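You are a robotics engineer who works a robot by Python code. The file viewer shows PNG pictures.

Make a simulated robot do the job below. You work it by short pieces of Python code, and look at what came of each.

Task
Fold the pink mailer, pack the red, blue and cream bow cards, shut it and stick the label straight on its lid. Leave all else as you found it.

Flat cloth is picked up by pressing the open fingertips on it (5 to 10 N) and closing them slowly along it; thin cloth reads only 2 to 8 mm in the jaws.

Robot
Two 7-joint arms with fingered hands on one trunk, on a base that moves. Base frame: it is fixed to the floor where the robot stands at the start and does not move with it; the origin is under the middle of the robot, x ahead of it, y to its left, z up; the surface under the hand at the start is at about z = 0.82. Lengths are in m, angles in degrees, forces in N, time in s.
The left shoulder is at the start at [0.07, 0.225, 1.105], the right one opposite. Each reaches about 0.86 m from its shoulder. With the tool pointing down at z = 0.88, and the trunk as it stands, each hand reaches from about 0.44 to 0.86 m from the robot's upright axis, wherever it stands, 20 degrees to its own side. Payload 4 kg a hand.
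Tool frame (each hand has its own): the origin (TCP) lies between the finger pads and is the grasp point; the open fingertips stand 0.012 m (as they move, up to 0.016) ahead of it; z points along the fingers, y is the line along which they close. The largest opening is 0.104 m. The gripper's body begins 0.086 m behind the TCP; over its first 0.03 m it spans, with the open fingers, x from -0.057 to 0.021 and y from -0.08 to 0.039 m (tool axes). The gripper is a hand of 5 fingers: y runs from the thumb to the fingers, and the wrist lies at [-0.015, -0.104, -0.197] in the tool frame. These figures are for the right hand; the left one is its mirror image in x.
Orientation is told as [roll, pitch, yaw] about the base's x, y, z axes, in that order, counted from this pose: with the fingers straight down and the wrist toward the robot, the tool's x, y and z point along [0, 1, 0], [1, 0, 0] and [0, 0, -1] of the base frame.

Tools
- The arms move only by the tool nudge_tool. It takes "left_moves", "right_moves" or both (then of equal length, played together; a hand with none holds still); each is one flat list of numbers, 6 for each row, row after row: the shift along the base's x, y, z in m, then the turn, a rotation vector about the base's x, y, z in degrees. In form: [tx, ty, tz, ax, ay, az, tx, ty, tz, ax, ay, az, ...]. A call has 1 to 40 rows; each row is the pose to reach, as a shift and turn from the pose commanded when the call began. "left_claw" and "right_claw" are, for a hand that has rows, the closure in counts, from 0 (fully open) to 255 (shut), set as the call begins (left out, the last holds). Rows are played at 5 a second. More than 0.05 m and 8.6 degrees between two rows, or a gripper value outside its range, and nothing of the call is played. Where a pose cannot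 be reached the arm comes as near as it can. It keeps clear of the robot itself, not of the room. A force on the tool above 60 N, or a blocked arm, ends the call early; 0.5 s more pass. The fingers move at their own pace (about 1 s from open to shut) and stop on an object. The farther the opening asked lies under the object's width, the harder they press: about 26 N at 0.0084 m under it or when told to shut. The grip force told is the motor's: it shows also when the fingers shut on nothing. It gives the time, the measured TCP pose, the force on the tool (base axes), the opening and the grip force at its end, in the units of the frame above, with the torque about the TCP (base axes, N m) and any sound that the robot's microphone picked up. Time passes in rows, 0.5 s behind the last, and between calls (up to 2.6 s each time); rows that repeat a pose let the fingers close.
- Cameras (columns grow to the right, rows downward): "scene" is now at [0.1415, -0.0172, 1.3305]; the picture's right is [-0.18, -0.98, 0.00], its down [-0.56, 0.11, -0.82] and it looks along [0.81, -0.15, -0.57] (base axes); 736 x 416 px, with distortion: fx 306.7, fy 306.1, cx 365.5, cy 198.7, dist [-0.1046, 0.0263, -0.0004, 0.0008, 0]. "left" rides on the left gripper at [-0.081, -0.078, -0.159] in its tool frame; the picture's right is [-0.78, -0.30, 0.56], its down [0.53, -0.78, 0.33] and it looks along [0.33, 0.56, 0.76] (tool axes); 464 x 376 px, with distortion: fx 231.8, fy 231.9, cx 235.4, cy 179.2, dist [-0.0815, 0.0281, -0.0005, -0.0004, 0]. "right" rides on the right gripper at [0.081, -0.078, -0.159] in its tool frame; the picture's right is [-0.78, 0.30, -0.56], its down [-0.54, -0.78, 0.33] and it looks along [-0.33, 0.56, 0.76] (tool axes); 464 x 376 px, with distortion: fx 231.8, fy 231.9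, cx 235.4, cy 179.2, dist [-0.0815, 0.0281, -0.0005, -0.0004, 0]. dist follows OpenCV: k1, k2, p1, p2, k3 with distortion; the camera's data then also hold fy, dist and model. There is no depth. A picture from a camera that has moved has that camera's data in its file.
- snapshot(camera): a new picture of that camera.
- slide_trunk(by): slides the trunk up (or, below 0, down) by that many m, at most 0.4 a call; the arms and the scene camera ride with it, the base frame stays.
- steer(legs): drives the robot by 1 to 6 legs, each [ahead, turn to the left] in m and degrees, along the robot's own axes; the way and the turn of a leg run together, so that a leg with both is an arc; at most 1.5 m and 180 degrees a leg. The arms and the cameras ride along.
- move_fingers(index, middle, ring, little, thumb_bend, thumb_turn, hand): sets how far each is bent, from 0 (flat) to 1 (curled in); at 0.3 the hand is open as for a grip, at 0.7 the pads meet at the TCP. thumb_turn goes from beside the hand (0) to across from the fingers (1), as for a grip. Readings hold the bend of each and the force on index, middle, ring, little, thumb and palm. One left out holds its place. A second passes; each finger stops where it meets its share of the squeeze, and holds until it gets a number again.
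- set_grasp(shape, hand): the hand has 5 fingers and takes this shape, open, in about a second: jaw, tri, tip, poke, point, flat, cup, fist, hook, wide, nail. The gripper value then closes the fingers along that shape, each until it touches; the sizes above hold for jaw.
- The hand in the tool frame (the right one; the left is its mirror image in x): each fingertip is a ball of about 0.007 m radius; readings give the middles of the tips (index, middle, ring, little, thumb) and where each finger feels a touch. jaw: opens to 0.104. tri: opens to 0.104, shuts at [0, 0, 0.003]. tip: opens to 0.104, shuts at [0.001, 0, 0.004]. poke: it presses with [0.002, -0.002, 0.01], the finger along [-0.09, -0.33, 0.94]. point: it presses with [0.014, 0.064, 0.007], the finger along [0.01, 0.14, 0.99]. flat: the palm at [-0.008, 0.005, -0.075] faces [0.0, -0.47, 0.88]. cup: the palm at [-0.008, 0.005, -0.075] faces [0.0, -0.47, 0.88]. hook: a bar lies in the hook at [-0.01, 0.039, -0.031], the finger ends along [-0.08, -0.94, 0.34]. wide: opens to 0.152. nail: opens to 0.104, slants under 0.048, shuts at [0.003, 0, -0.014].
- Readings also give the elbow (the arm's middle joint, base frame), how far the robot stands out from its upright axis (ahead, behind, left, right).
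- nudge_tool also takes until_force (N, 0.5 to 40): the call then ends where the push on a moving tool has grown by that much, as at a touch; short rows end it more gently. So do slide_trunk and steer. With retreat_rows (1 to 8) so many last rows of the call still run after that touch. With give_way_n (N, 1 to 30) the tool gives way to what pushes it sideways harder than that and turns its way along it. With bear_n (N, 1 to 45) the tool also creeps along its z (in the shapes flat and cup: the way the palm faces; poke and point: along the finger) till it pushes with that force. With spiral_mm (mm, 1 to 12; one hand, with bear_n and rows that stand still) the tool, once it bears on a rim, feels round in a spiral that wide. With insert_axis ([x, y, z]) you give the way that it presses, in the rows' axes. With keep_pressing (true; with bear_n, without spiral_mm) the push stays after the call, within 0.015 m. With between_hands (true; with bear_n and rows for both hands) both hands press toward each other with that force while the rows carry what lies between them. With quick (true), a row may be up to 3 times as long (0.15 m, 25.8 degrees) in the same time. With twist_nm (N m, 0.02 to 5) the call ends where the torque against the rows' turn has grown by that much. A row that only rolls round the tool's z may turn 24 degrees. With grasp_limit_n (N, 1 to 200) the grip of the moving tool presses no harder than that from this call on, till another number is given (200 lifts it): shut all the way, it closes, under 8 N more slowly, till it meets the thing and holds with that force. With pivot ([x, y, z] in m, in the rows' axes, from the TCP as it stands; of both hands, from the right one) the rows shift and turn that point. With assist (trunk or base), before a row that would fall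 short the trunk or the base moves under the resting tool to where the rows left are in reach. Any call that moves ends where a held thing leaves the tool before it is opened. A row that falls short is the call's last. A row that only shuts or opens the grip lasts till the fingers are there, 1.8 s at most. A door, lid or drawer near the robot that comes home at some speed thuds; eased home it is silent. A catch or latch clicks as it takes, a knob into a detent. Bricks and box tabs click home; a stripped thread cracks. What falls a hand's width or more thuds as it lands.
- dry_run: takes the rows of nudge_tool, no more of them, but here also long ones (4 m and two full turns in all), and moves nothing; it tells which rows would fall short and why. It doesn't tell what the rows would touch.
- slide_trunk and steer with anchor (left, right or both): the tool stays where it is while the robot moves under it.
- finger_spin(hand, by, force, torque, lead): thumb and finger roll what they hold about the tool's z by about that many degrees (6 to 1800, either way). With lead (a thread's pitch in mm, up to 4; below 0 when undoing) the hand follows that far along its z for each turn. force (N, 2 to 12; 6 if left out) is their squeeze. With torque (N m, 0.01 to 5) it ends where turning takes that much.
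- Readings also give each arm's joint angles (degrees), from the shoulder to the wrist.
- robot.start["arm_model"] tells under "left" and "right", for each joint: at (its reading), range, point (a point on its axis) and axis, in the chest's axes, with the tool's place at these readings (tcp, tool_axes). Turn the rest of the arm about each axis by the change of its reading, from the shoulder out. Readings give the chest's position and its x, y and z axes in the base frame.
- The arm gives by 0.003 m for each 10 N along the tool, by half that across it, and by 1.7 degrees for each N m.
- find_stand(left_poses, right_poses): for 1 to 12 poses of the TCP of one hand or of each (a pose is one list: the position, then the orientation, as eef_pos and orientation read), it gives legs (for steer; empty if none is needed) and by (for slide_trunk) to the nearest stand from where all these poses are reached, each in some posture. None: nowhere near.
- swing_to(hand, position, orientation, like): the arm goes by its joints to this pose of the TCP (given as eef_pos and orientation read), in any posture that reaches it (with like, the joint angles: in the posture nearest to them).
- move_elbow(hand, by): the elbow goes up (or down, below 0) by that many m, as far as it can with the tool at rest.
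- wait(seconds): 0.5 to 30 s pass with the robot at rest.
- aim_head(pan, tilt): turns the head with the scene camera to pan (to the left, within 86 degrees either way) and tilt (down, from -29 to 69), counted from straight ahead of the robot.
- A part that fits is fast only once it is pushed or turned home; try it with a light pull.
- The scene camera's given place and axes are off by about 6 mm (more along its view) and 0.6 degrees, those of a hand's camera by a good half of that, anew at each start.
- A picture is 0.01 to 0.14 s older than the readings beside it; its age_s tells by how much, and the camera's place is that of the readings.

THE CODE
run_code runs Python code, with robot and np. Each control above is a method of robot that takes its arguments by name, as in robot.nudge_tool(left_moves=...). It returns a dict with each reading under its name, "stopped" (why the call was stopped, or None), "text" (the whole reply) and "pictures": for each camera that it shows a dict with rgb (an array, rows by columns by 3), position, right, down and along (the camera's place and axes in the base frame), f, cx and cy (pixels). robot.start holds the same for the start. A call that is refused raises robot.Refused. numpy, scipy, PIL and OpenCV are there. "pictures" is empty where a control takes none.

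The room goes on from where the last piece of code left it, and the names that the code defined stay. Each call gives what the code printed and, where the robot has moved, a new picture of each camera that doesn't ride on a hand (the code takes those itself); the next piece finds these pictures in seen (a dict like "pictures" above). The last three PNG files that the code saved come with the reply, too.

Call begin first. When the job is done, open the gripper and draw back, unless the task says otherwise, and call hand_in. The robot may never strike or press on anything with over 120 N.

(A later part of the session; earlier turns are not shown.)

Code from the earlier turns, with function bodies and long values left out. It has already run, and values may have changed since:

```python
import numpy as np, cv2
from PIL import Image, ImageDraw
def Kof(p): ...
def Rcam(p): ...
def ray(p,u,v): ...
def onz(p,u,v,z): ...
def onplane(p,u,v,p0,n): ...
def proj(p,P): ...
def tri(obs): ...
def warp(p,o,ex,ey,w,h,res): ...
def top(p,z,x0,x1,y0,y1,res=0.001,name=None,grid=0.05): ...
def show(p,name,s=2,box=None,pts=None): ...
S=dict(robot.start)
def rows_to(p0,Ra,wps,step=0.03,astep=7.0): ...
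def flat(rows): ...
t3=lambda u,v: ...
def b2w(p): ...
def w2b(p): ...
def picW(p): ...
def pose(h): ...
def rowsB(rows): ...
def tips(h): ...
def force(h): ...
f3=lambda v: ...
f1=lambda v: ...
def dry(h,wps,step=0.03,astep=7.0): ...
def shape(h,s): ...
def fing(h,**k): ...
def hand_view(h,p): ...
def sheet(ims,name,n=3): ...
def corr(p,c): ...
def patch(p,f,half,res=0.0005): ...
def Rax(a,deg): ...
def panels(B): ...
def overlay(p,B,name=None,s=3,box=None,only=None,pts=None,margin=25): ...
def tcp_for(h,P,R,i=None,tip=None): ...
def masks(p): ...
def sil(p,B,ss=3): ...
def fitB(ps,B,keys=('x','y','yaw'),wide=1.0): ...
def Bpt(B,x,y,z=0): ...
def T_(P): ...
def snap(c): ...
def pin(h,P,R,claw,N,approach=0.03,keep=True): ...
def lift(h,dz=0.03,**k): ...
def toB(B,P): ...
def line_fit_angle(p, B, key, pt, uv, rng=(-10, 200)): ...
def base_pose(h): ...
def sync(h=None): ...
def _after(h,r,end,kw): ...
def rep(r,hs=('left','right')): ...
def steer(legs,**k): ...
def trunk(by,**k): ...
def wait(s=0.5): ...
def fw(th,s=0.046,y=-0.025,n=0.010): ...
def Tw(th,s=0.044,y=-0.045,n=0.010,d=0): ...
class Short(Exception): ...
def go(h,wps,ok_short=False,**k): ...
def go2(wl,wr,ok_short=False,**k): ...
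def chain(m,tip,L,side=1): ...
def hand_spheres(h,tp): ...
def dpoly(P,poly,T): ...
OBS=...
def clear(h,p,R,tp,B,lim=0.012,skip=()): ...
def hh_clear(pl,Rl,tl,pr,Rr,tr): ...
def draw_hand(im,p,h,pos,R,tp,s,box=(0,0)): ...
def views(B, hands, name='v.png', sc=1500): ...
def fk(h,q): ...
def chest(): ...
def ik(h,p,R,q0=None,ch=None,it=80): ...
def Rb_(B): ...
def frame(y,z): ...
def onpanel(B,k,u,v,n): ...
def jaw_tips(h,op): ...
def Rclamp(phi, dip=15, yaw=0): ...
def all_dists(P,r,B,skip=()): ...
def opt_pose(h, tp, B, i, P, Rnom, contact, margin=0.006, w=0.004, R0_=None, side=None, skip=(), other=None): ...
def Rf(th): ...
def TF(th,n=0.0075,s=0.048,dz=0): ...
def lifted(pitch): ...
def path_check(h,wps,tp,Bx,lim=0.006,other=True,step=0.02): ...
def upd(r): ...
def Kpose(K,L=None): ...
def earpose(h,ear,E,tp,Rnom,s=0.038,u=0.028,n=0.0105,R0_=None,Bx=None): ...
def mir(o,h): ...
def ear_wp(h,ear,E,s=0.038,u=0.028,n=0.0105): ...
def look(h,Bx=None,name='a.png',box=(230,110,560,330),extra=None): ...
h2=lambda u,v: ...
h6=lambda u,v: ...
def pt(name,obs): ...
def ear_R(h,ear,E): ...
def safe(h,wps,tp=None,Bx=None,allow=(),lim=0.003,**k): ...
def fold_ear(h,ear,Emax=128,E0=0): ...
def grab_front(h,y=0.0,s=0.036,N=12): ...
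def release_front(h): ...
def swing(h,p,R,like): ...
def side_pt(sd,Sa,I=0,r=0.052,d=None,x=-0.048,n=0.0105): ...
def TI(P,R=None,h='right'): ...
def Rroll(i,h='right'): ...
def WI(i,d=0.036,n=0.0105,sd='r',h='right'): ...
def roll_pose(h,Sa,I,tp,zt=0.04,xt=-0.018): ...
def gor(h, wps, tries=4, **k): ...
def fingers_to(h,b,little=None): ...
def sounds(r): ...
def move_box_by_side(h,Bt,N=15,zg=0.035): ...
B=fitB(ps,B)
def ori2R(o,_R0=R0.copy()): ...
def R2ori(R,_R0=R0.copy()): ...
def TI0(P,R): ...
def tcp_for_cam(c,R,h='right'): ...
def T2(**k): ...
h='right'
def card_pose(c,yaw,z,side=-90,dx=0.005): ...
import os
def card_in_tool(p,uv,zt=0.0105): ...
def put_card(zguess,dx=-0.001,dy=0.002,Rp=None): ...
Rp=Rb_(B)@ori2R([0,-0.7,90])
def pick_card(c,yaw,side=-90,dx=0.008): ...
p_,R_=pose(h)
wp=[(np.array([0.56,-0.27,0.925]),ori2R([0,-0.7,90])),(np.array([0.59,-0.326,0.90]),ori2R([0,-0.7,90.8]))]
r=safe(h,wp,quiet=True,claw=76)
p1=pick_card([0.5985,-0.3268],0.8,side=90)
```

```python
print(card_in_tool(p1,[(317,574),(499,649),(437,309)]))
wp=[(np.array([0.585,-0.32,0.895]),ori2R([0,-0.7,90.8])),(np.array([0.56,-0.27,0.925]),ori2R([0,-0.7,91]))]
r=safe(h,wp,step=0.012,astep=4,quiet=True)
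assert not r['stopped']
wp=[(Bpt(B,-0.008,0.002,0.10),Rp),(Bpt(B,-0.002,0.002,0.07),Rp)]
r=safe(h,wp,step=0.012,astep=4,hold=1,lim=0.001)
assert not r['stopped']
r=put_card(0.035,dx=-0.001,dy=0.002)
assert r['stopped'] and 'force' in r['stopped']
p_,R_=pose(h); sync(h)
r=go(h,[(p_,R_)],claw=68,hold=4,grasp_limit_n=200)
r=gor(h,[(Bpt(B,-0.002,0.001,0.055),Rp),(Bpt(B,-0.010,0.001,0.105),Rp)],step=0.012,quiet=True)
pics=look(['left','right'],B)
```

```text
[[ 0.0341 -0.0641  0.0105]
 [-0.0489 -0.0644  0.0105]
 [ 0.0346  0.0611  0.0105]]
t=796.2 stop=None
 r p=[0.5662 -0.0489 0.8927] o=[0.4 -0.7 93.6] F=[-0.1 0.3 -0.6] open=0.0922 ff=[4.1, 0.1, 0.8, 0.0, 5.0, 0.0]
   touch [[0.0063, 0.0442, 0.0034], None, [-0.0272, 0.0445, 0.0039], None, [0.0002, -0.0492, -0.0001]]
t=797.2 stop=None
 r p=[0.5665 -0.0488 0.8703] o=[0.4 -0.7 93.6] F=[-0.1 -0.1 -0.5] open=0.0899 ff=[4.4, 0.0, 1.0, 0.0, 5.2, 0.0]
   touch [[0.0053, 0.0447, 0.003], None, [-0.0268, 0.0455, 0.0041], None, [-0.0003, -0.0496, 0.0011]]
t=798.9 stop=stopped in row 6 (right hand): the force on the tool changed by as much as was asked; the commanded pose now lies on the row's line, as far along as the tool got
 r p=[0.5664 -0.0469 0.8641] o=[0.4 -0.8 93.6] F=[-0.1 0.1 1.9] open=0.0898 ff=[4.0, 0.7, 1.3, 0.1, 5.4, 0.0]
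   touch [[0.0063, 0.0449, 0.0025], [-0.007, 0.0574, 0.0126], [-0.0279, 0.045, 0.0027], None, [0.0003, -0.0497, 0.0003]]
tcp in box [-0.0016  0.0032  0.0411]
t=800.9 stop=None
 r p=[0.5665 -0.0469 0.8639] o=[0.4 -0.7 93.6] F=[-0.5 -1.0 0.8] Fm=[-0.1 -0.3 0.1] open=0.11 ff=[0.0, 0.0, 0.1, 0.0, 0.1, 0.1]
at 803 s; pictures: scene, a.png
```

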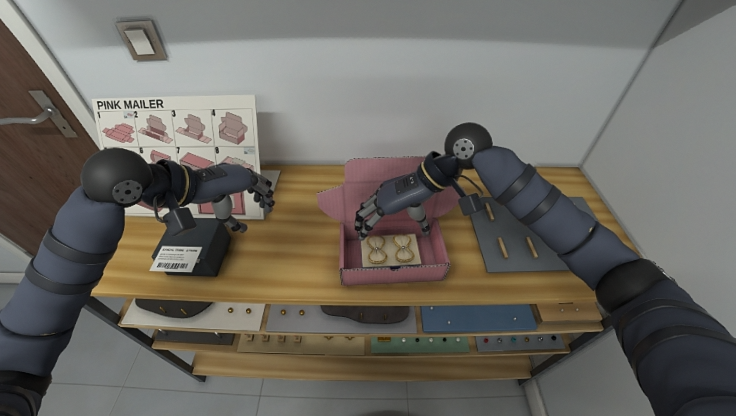

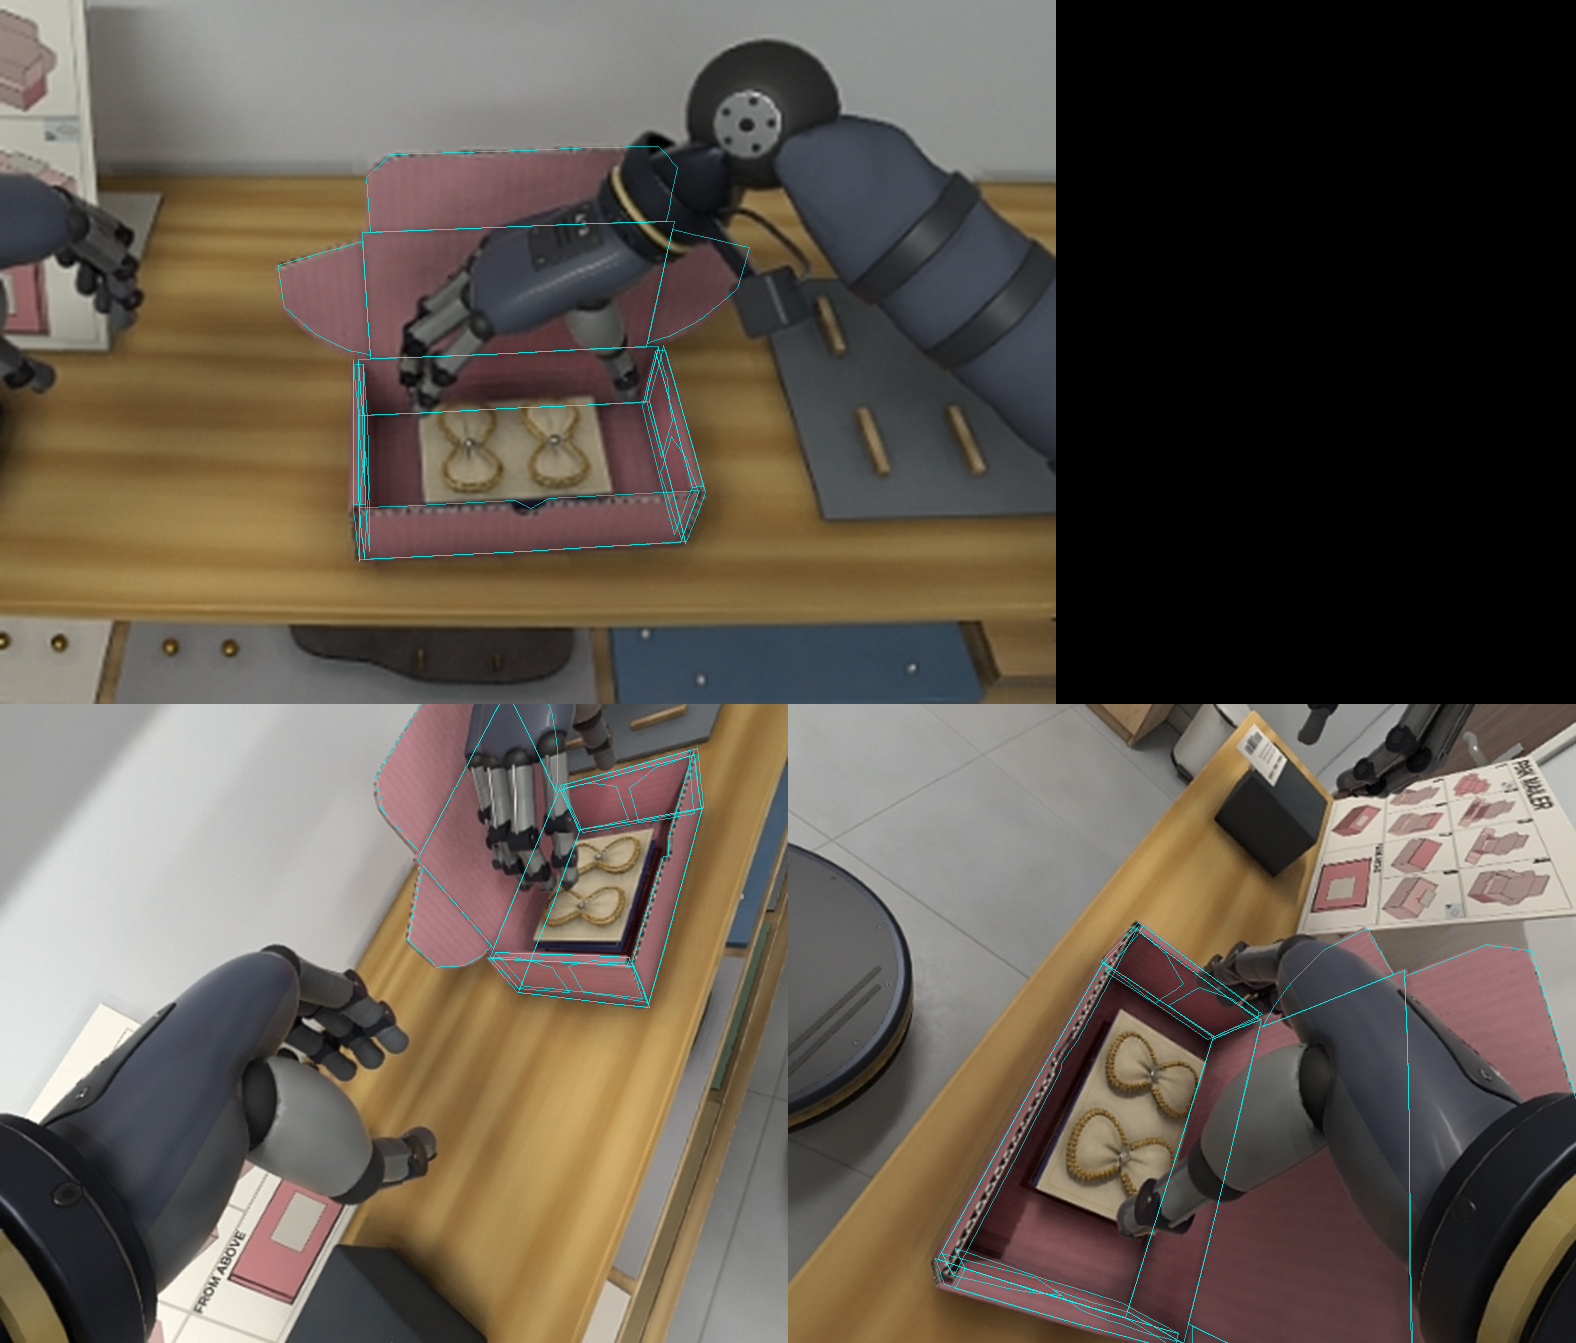

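```python
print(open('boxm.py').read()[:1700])
safe(h,[(np.array([0.54,-0.24,0.96]),ori2R([0,-0.7,80]))],quiet=True)
shape(h,'jaw')
OBS['mat']=([0.535,-0.60,0.82],[0.77,-0.26,0.838]); OBS['black']=([0.55,-0.59,0.82],[0.65,-0.44,0.85])
def tuck_pose(b,psi,yp,r=0.044,slip=0,h='right'):
    bb=dict(b); T=panels(b)['TT']; P=onpanel(b,'T',r,yp,-0.0015)
    bb['T']=b['T']-slip; T=panels(bb)['TT']; u,v,n=T[1].T
    sg=1 if h=='right' else -1
    z=-u*np.cos(np.radians(psi))+sg*v*np.sin(np.radians(psi)); R=frame(-n,z)
    return P-R@np.array([0,0,0.003]),R
tpc=jaw_tips('right',0.003)
for psi,yp in ((0,-0.03),(30,-0.05),(45,-0.06),(60,-0.07),(90,-0.076)):
  for lam in (0,-15):
    o=[]
    for th in (0,45,90,110,125,138):
        b=dict(B); b['T']=th; b['L']=lam*th/125
        P_,R_=tuck_pose(b,psi,yp); cl=clear(h,P_,R_,tpc,b,0.004,skip=('T',)); o.append((th,cl))
    print(psi,lam,[x for x in o if x[1]])
```

```text
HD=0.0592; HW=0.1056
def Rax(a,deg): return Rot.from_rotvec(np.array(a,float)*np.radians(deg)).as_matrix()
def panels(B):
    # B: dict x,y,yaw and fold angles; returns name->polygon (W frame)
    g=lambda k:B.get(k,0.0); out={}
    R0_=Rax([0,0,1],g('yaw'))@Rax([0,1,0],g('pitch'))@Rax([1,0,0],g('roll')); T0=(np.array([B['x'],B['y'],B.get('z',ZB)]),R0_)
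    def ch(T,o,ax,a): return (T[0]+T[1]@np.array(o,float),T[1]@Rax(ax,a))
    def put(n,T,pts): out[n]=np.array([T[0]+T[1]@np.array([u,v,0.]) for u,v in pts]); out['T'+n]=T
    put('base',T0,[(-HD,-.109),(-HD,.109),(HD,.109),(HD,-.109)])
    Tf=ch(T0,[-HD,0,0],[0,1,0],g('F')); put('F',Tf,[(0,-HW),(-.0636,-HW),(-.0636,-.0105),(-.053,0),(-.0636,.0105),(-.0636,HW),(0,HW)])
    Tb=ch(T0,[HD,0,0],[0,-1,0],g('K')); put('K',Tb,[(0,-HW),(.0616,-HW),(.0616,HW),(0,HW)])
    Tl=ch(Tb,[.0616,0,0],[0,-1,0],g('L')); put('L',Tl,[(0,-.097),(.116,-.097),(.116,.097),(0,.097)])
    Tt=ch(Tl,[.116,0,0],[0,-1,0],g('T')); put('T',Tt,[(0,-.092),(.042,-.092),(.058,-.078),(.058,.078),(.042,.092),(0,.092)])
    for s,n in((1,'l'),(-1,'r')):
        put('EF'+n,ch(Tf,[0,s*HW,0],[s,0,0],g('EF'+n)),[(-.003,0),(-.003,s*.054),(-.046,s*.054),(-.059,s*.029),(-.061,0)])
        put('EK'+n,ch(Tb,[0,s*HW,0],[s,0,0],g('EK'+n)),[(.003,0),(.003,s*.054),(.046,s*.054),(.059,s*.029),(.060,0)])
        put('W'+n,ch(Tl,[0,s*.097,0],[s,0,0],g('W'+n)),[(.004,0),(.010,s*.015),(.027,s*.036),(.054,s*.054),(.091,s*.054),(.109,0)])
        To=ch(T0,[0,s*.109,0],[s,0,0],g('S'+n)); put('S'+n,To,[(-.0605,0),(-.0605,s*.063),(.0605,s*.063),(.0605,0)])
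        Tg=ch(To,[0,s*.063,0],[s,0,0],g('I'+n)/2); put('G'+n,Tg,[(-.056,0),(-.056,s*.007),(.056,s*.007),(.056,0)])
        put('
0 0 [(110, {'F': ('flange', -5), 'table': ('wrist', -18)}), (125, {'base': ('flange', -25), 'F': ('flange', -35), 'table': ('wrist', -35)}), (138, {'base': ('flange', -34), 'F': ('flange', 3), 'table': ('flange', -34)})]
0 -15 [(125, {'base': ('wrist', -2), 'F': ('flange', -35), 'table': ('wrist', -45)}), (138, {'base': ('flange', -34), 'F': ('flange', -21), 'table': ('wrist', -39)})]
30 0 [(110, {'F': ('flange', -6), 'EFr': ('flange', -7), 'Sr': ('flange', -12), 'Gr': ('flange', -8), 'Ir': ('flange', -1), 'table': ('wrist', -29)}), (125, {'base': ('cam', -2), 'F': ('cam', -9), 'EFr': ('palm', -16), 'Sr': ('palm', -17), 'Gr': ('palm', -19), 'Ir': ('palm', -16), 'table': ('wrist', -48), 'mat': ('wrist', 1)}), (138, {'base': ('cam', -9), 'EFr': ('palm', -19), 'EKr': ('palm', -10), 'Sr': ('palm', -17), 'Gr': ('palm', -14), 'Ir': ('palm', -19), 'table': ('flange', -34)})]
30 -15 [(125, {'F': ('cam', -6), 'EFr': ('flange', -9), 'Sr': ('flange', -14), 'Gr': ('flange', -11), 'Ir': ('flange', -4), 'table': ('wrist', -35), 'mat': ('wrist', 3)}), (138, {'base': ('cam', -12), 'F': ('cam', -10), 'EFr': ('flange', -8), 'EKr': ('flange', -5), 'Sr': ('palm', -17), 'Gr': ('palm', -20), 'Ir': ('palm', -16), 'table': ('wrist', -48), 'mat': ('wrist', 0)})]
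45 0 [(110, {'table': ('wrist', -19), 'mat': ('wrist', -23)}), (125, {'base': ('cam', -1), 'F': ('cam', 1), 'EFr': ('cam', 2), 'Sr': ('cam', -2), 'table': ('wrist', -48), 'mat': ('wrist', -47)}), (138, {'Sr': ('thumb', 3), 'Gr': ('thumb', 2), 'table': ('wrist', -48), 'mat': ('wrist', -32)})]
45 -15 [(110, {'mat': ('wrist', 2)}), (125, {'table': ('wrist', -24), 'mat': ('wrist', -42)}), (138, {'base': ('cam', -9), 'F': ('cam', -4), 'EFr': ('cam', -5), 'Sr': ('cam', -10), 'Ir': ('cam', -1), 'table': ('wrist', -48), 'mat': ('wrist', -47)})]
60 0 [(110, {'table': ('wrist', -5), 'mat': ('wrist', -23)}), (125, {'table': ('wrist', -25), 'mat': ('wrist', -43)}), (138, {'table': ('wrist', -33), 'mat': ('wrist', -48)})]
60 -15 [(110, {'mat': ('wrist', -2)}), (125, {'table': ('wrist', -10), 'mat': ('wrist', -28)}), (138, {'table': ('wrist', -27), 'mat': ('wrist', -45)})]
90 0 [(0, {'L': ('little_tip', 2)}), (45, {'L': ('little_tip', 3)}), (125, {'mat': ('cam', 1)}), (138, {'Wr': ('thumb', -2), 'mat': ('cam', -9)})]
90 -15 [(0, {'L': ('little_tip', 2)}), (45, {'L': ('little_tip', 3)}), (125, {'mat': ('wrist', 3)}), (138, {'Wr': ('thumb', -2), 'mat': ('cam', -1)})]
at 806 s; pictures: scene
```

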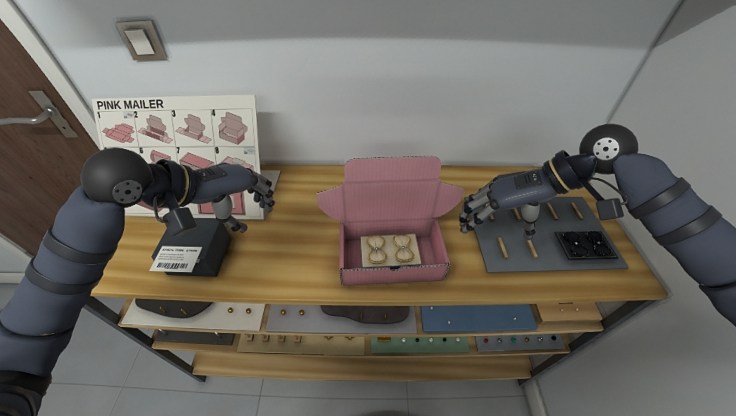

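```python
def wall_grip(h,b,t=25,x=-0.022,z=0.038):
    sg=1 if h=='left' else -1
    R=Rb_(b)@Rax([0,0,1],-sg*5.0)@Rax([0,1,0],-t)@mir([0,0,90],h); return Bpt(b,x,sg*0.1035,z),R
PL,RL=wall_grip('left',B); print(PL,R2ori(RL),RL[:,2])
for op in (0.027,0.009):
    print(op,clear('left',PL,RL,jaw_tips('left',op),B,0.012))
print(ik('left',PL,RL))
def tuck_seq(th,lam,slip):
    b=dict(B); b['T']=th; b['L']=lam; return tuck_pose(b,90,-0.074,slip=slip),b
q=np.array(S['right_joint angles'])
for th,lam,slip in ((0,0,0),(20,0,0),(45,-3,0),(70,-7,0),(90,-10,0),(110,-14,0),(125,-17,2),(138,-20,8)):
    (P_,R_),b=tuck_seq(th,lam,slip); q,e,el=ik(h,P_,R_,q); wr=P_+R_@[-0.015,-0.104,-0.197]
    print(th,np.round(q),round(e,3),np.round(el,2),np.round(wr,3),clear(h,P_,R_,tpc,b,0.015,skip=('T',)),clear('left',PL,RL,jaw_tips('left',0.009),b,0.03).get('T'))
```

```text
[0.5396713  0.05187114 0.861     ] [ 25.          0.        -91.3489686] [ 0.42250113 -0.00994918 -0.90630779]
0.027 {'F': ('index', 2), 'EFl': ('thumb_tip', 10), 'Sl': ('thumb_tip', 4), 'Il': ('index_tip', 8)}
0.009 {'F': ('index', 3), 'EFl': ('thumb_tip', 1), 'EKl': ('ring_tip', 10), 'Sl': ('thumb_tip', -5), 'Gl': ('index', 7), 'Il': ('index_tip', -1)}
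(array([ 36.8572773 ,  34.46103995, -52.29595237, 111.94251972,
        55.37746473, -61.32995855, -43.91198437]), np.float64(2.4764272392546605e-16), array([0.29225487, 0.40194151, 0.97933574]))
0 [ 23.  29. -10.  94. 101. -48.  32.] 0.0 [ 0.26 -0.38  0.94] [ 0.55  -0.326  1.033] {'L': ('little_tip', 2), 'Wr': ('little', 5)} None
20 [ 19.  14.   4.  92. 103. -59.   4.] 0.0 [ 0.25 -0.31  0.9 ] [ 0.545 -0.326  0.997] {'L': ('little_tip', 2), 'Wr': ('little', 8)} None
45 [ 21.   7.  11.  83. 112. -70. -26.] 0.0 [ 0.26 -0.27  0.9 ] [ 0.56  -0.325  0.957] {'L': ('little_tip', 3), 'Wr': ('little', 10)} None
70 [ 26.   5.  13.  70. 120. -84. -52.] 0.0 [ 0.29 -0.25  0.91] [ 0.59  -0.323  0.924] {'L': ('little_tip', 4), 'Wr': ('palm', 11)} None
90 [ 32.   6.  12.  56. 125. -96. -72.] 0.0 [ 0.32 -0.26  0.93] [ 0.622 -0.321  0.904] {'L': ('little_tip', 5), 'Wr': ('palm', 9)} None
110 [  42.    7.    8.   37.  125. -110.  -94.] 0.0 [ 0.36 -0.27  0.97] [ 0.657 -0.319  0.892] {'L': ('little_tip', 5), 'Wr': ('palm', 8), 'mat': ('wrist', 6)} None
125 [  58.    9.    1.   12.  122. -115. -117.] 0.049 [ 0.41 -0.27  1.04] [ 0.682 -0.317  0.886] {'L': ('little_tip', 3), 'Wr': ('palm', 7), 'mat': ('wrist', 0)} None
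138 [  66.    8.  -11.   12.  129. -115. -130.] 0.141 [ 0.43 -0.26  1.08] [ 0.697 -0.316  0.88 ] {'L': ('little_tip', -2), 'Wr': ('thumb', 2), 'table': ('wrist', 12), 'mat': ('wrist', -6)} None
at 806 s; pictures: none, as the robot has not moved
```

```python
PL,RL=wall_grip('left',B,t=20,x=-0.010,z=0.040)
tl=jaw_tips('left',0.027)
wp=[(np.array([0.53,0.12,0.97]),RL),(PL+[0,0,0.055],RL),(PL,RL)]
print(path_check('left',wp,tl,B,0.008))
r=safe('left',wp[:2],tp=tl,claw=188,quiet=True)
r=go('left',wp[2:],step=0.01,hold=1)
r=go('left',wp[2:],claw=255,hold=6,grasp_limit_n=20)
(P_,R_),b=tuck_seq(0,0,0); tro=jaw_tips('right',0.035)
wpr=[(P_+[-0.06,-0.13,0],ori2R([45,0,45])),(P_+Rb_(B)@[0,-0.07,0],R_)]
print(R2ori(R_)); print(path_check('right',wpr,tro,B,0.02)); print(dry('right',wpr+[(P_,R_)]))
pics=look(['left','right'],B)
bb=fitB(pics,B,('x','y','yaw'))
```

```text
{'Sl': ('thumb_tip', 4, 15)}
t=810.3 stop=None
 l p=[0.5529 0.0526 0.8638] o=[20.1 0.2 -91.2] F=[-0.1 -0.4 0.3] open=0.0283 ff=[0.0, 0.1, 0.0, 0.0, 0.0, 0.0]
t=812.7 stop=None
 l p=[0.5526 0.0526 0.8640] o=[20.2 0.2 -91.3] F=[-0.2 -0.6 0.1] Fm=[0.0 -0.2 0.3] open=0.004 ff=[9.7, 5.8, 2.7, 0.0, 18.6, 0.0]
   touch [[-0.0057, 0.005, 0.0025], [0.0108, 0.0029, 0.0042], [0.0272, 0.0019, -0.0001], None, [0.0003, -0.005, 0.0029]]
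[90.          2.11639405  3.6510314 ]
{}
every row is in reach
fit {'x': 0.5727, 'y': -0.0506, 'yaw': 5.985} cost 5768
at 813 s; pictures: scene, a.png
```

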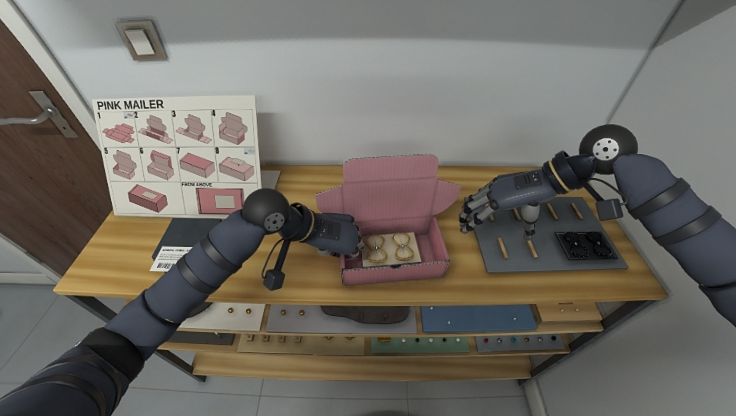

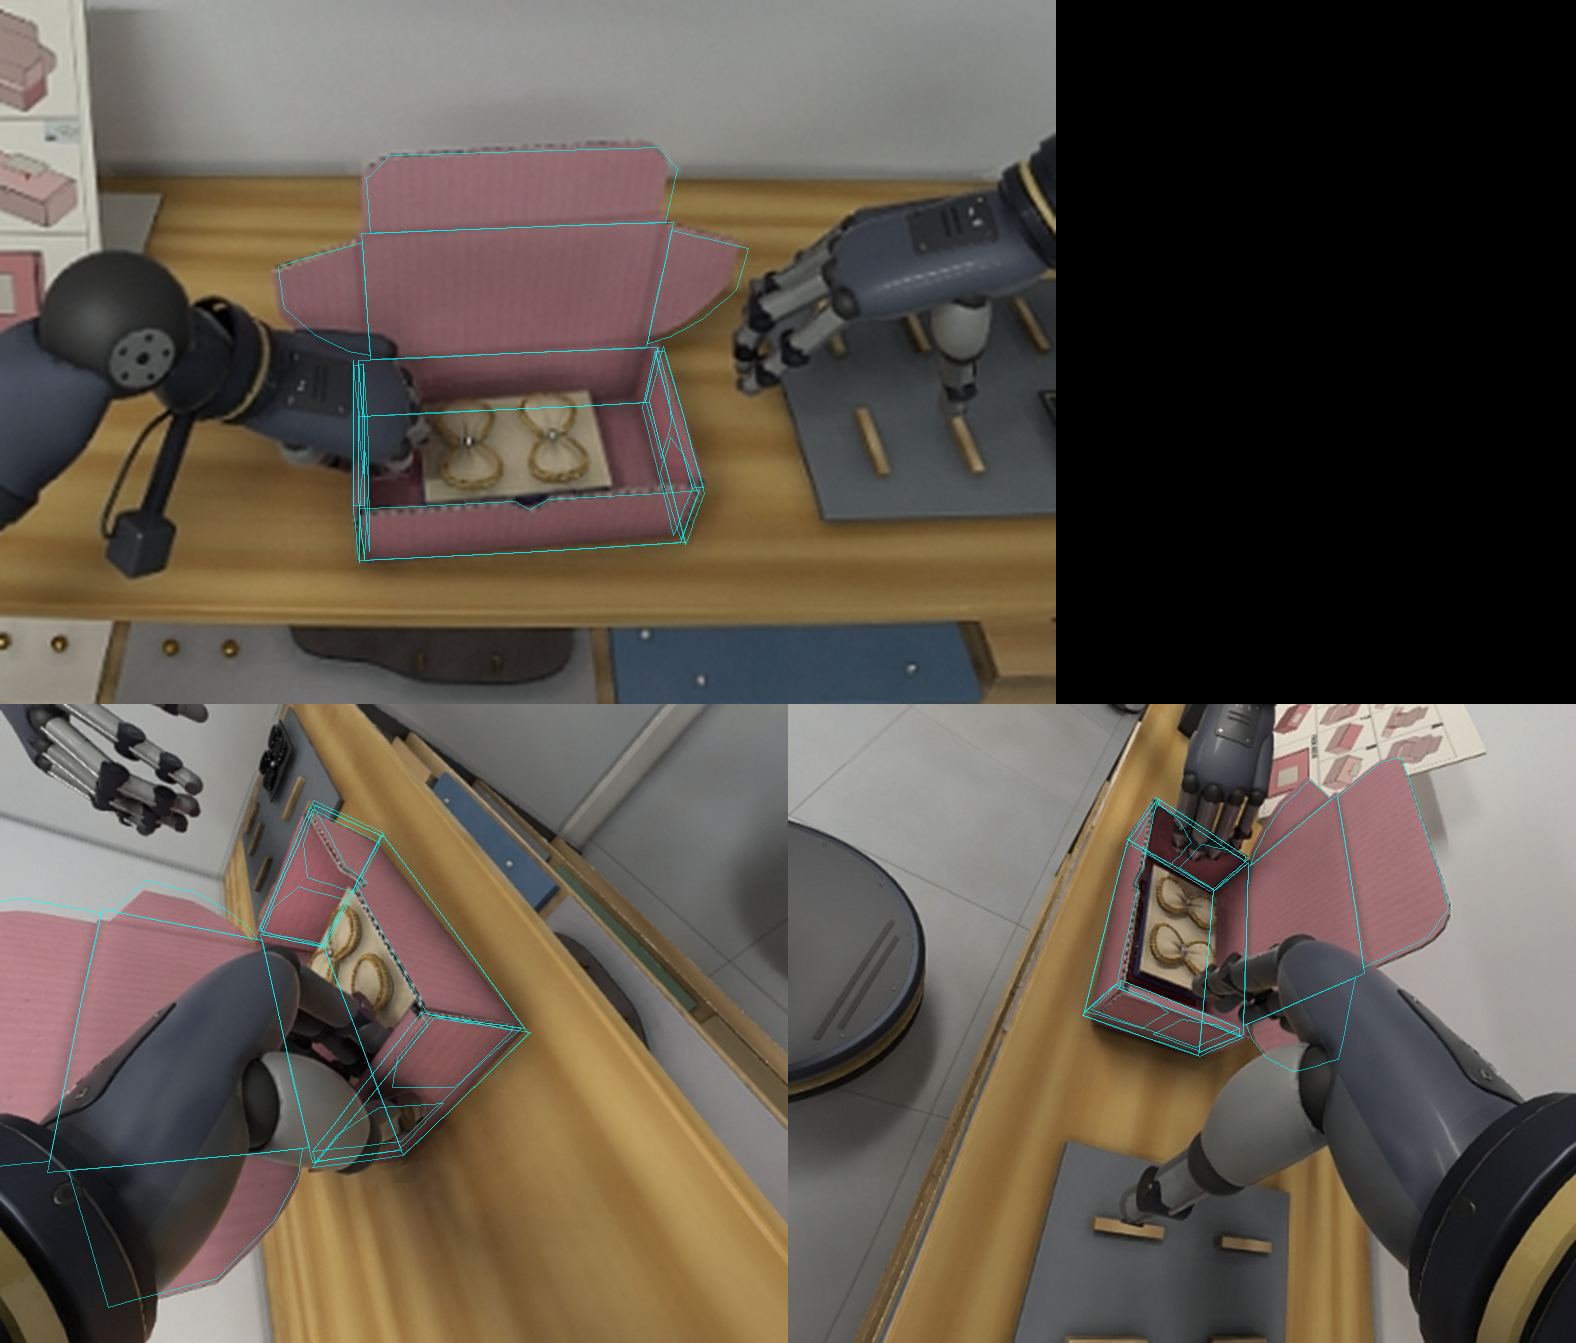

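```python
B.update({k:bb[k] for k in('x','y','yaw')})
def carry_box(h,Bt,dz=0.0):
    p,R=base_pose(h); Rl=Rb_(B).T@R; pl=toB(B,p); wp=[]
    for t in np.linspace(0,1,5)[1:]:
        b={k:B[k]+(Bt[k]-B[k])*t for k in('x','y','yaw')}; wp.append((Bpt(b,*pl)+[0,0,dz],Rb_(b)@Rl))
    r=go(h,wp,step=0.006,astep=1.5,hold=1); B.update(Bt); return r
carry_box('left',dict(x=0.555,y=-0.03,yaw=-2))
(P_,R_),b=tuck_seq(0,0,0)
wpr=[(P_+[-0.05,-0.13,0],ori2R([45,0,45])),(P_+Rb_(B)@[0,-0.06,0],R_)]
r=safe('right',wpr,tp=tro,claw=165,quiet=True,hold=1)
pics=look(['left','right'],B)
bb=fitB(pics,B,('x','y','yaw'));bb=fitB(pics,bb,('x','y','yaw','K','L','T'))
```

```text
t=814.6 stop=None
 l p=[0.5496 0.0742 0.8649] o=[20.0 0.1 -99.1] F=[-0.6 -1.2 0.9] open=0.0039 ff=[12.8, 5.5, 1.7, 0.0, 19.3, 0.0]
   touch [[-0.0072, 0.0058, 0.0038], [0.0097, 0.0031, 0.0038], [0.0265, 0.0007, -0.0008], None, [-0.0004, -0.0044, 0.0025]]
fit {'x': 0.5644, 'y': -0.0282, 'yaw': 3.3135} cost 5306
fit {'x': 0.5648, 'y': -0.0283, 'yaw': 3.4811, 'K': 88.4478, 'L': 0.2149, 'T': -1.7854} cost 5254
at 819 s; pictures: scene, a.png
```

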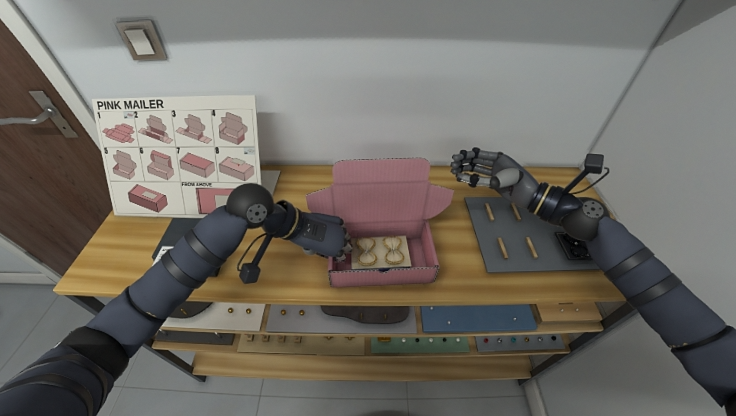

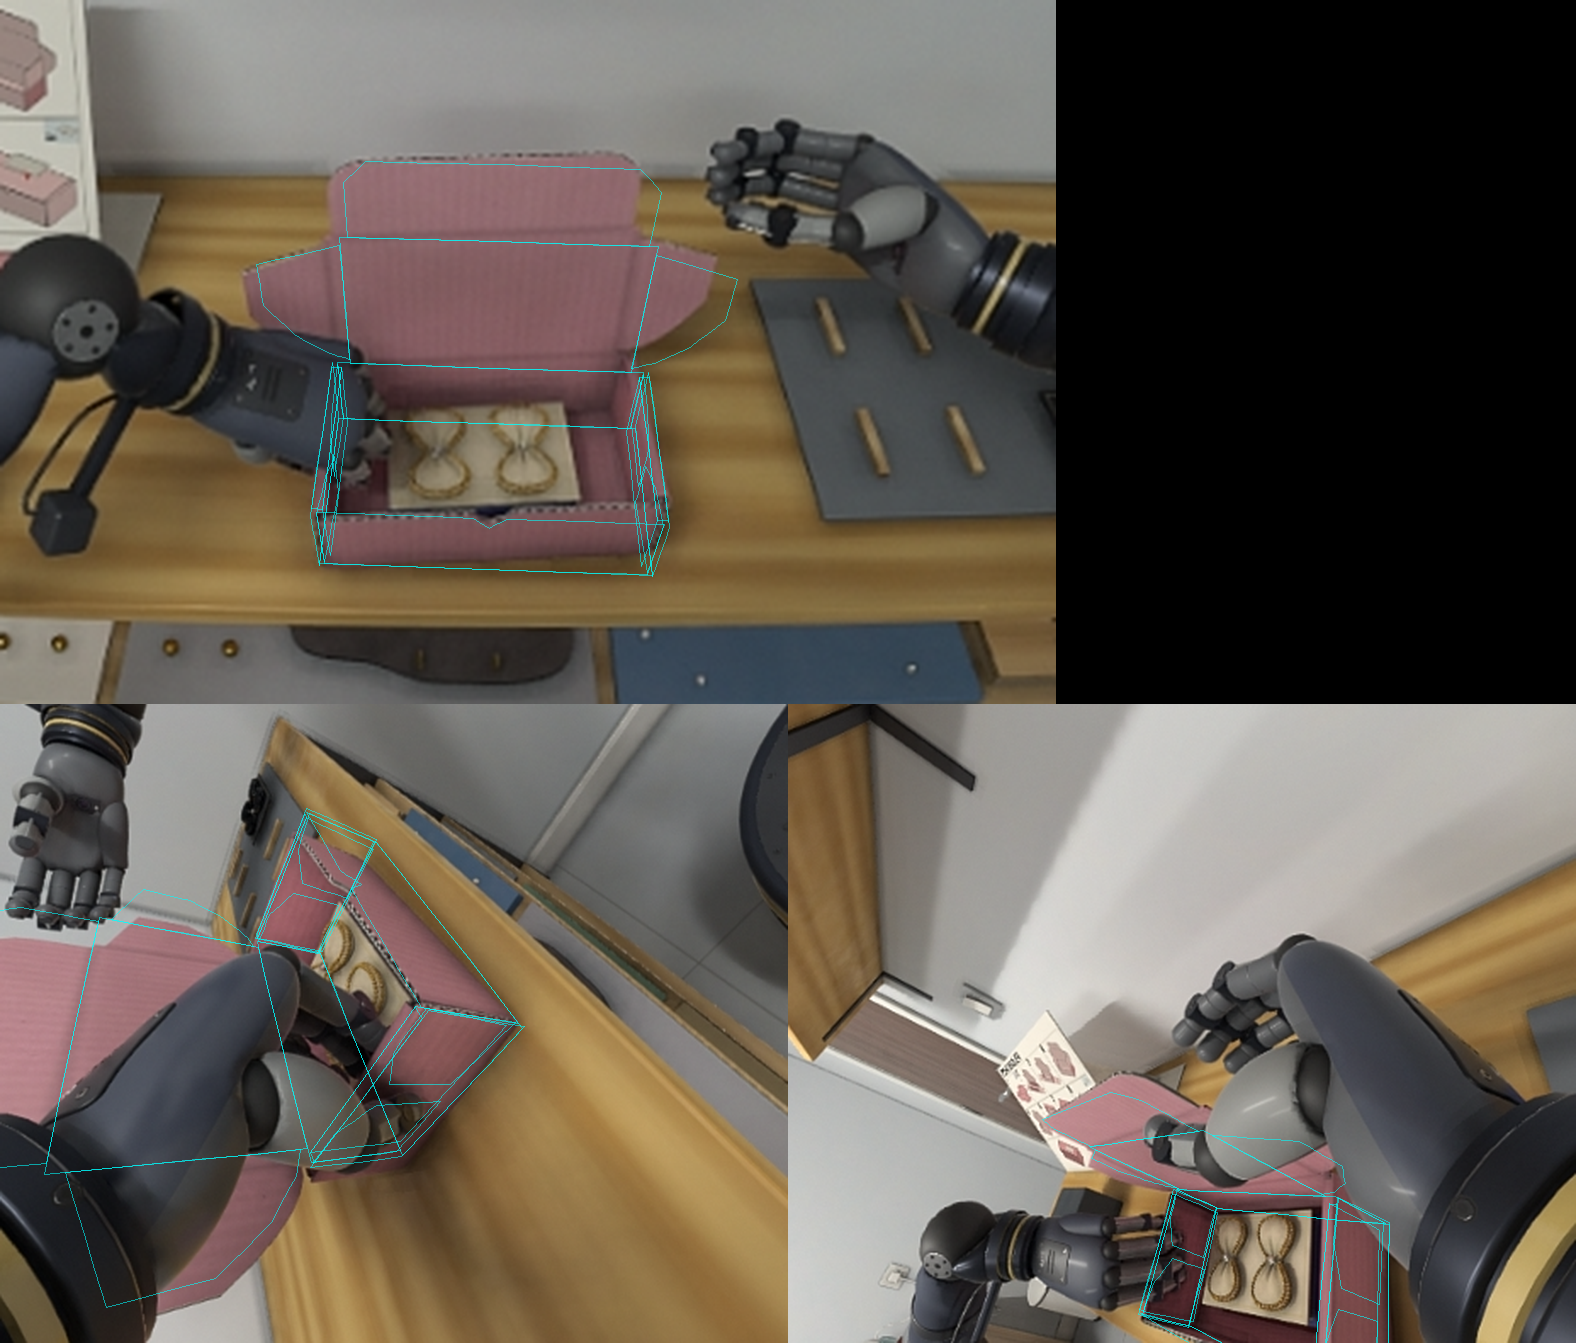

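```python
B.update({k:bb[k] for k in('x','y','yaw','K')}); B['L']=0
p_,Rl_=base_pose('left')
r=go('left',[(p_-[0,0,0.006],Rl_)],step=0.002,hold=3)
pics=look(['left','right'],B)
bb=fitB(pics,B,('x','y','yaw')); B.update({k:bb[k] for k in('x','y','yaw')})
(P_,R_),b=tuck_seq(0,0,0)
r=safe('right',[(P_+Rb_(B)@[0,-0.05,0],R_),(P_,R_)],tp=tro,step=0.012,hold=1)
pics=look(['left','right'],B)
```

```text
t=820.1 stop=None
 l p=[0.5496 0.0755 0.8643] o=[20.6 0.0 -99.1] F=[-0.9 0.0 10.6] Fm=[-1.1 1.2 10.1] open=0.0041 ff=[12.6, 5.4, 2.3, 0.0, 21.5, 0.1]
   touch [[-0.0063, 0.0062, 0.0031], [0.0097, 0.002, 0.0034], [0.0263, -0.0014, 0.0001], None, [0.0006, -0.0066, 0.0031]]
fit {'x': 0.5642, 'y': -0.0287, 'yaw': 3.509} cost 5161
t=822.9 stop=None
 r p=[0.6355 -0.1037 1.0447] o=[89.6 1.2 3.5] F=[0.6 0.0 -0.4] open=0.0376 ff=[0.0, 0.1, 0.0, 0.0, 0.0, 0.0]
at 823 s; pictures: scene, a.png
```

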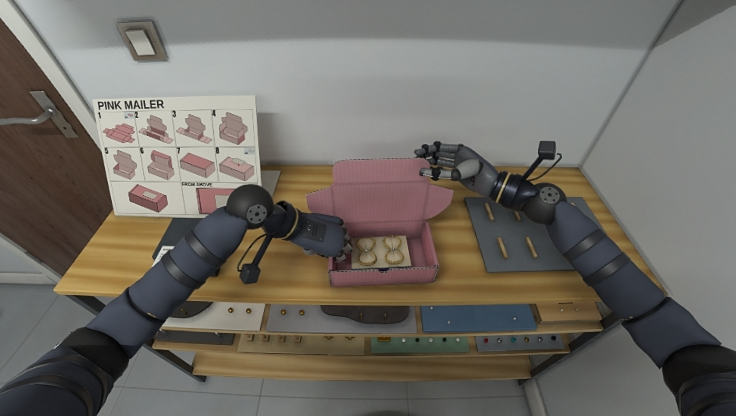

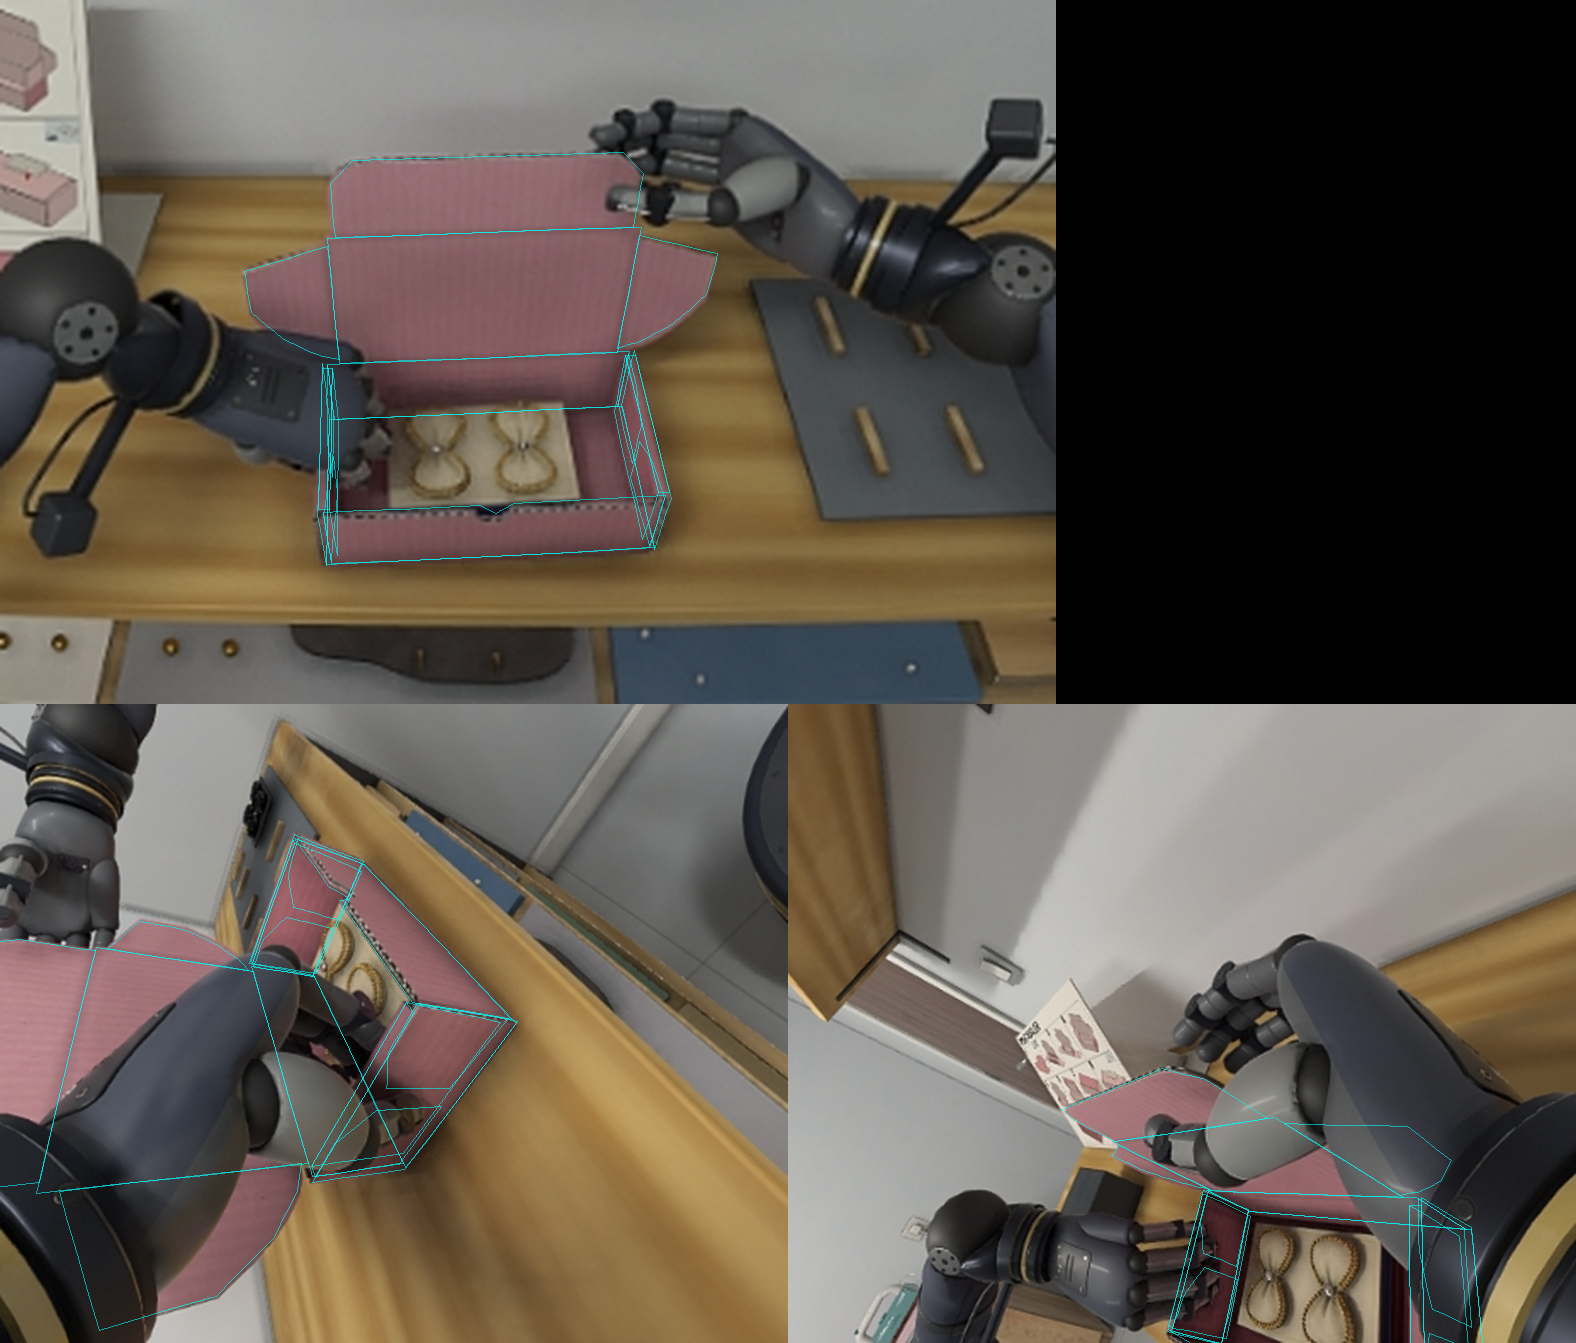

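```python
def tuck_seq(th,lam,slip):
    b=dict(B); b['T']=th; b['L']=lam; return tuck_pose(b,90,-0.071,r=0.042,slip=slip),b
(P_,R_),b=tuck_seq(0,0,0)
r=go(h,[(P_,R_)],quiet=True)
r=go(h,[(P_,R_)],claw=255,hold=6,grasp_limit_n=200)
wp=[tuck_seq(*a)[0] for a in ((15,0,0),(30,-1,0),(45,-3,0))]
r=go(h,wp,step=0.004,astep=3,hold=1)
b=tuck_seq(45,-3,0)[1]
pics=look(['left','right'],b); print(force('left'))
bb=fitB(pics,b,('x','y','yaw','L','T'),wide=1.5)
```

```text
t=826.3 stop=None
 r p=[0.6355 -0.0999 1.0431] o=[89.7 1.0 3.5] F=[-0.2 -0.5 1.2] Fm=[0.6 -0.2 -0.1] open=0.0 ff=[13.0, 8.1, 2.8, 0.9, 23.9, 0.0]
   touch [[0.0056, 0.0011, 0.0036], [-0.0106, -0.0003, 0.0039], [-0.0265, -0.0012, 0.0004], [-0.043, -0.0028, -0.0123], [-0.0004, -0.0022, 0.0026]]
t=830.0 stop=None
 r p=[0.6114 -0.1010 1.0383] o=[90.2 -40.7 3.3] F=[-1.9 0.7 11.7] open=0.0 ff=[19.3, 4.6, 0.1, 0.1, 22.2, 0.1]
   touch [[0.0069, 0.0051, 0.0048], [-0.0089, -0.0021, 0.0038], None, None, [0.0025, -0.0016, 0.0018]]
[ 2.27248876 -0.6751258  10.6       ]
fit {'x': 0.5642, 'y': -0.0287, 'yaw': 2.652, 'L': 5.1987, 'T': 13.6206} cost 5060
at 830 s; pictures: scene, a.png
```

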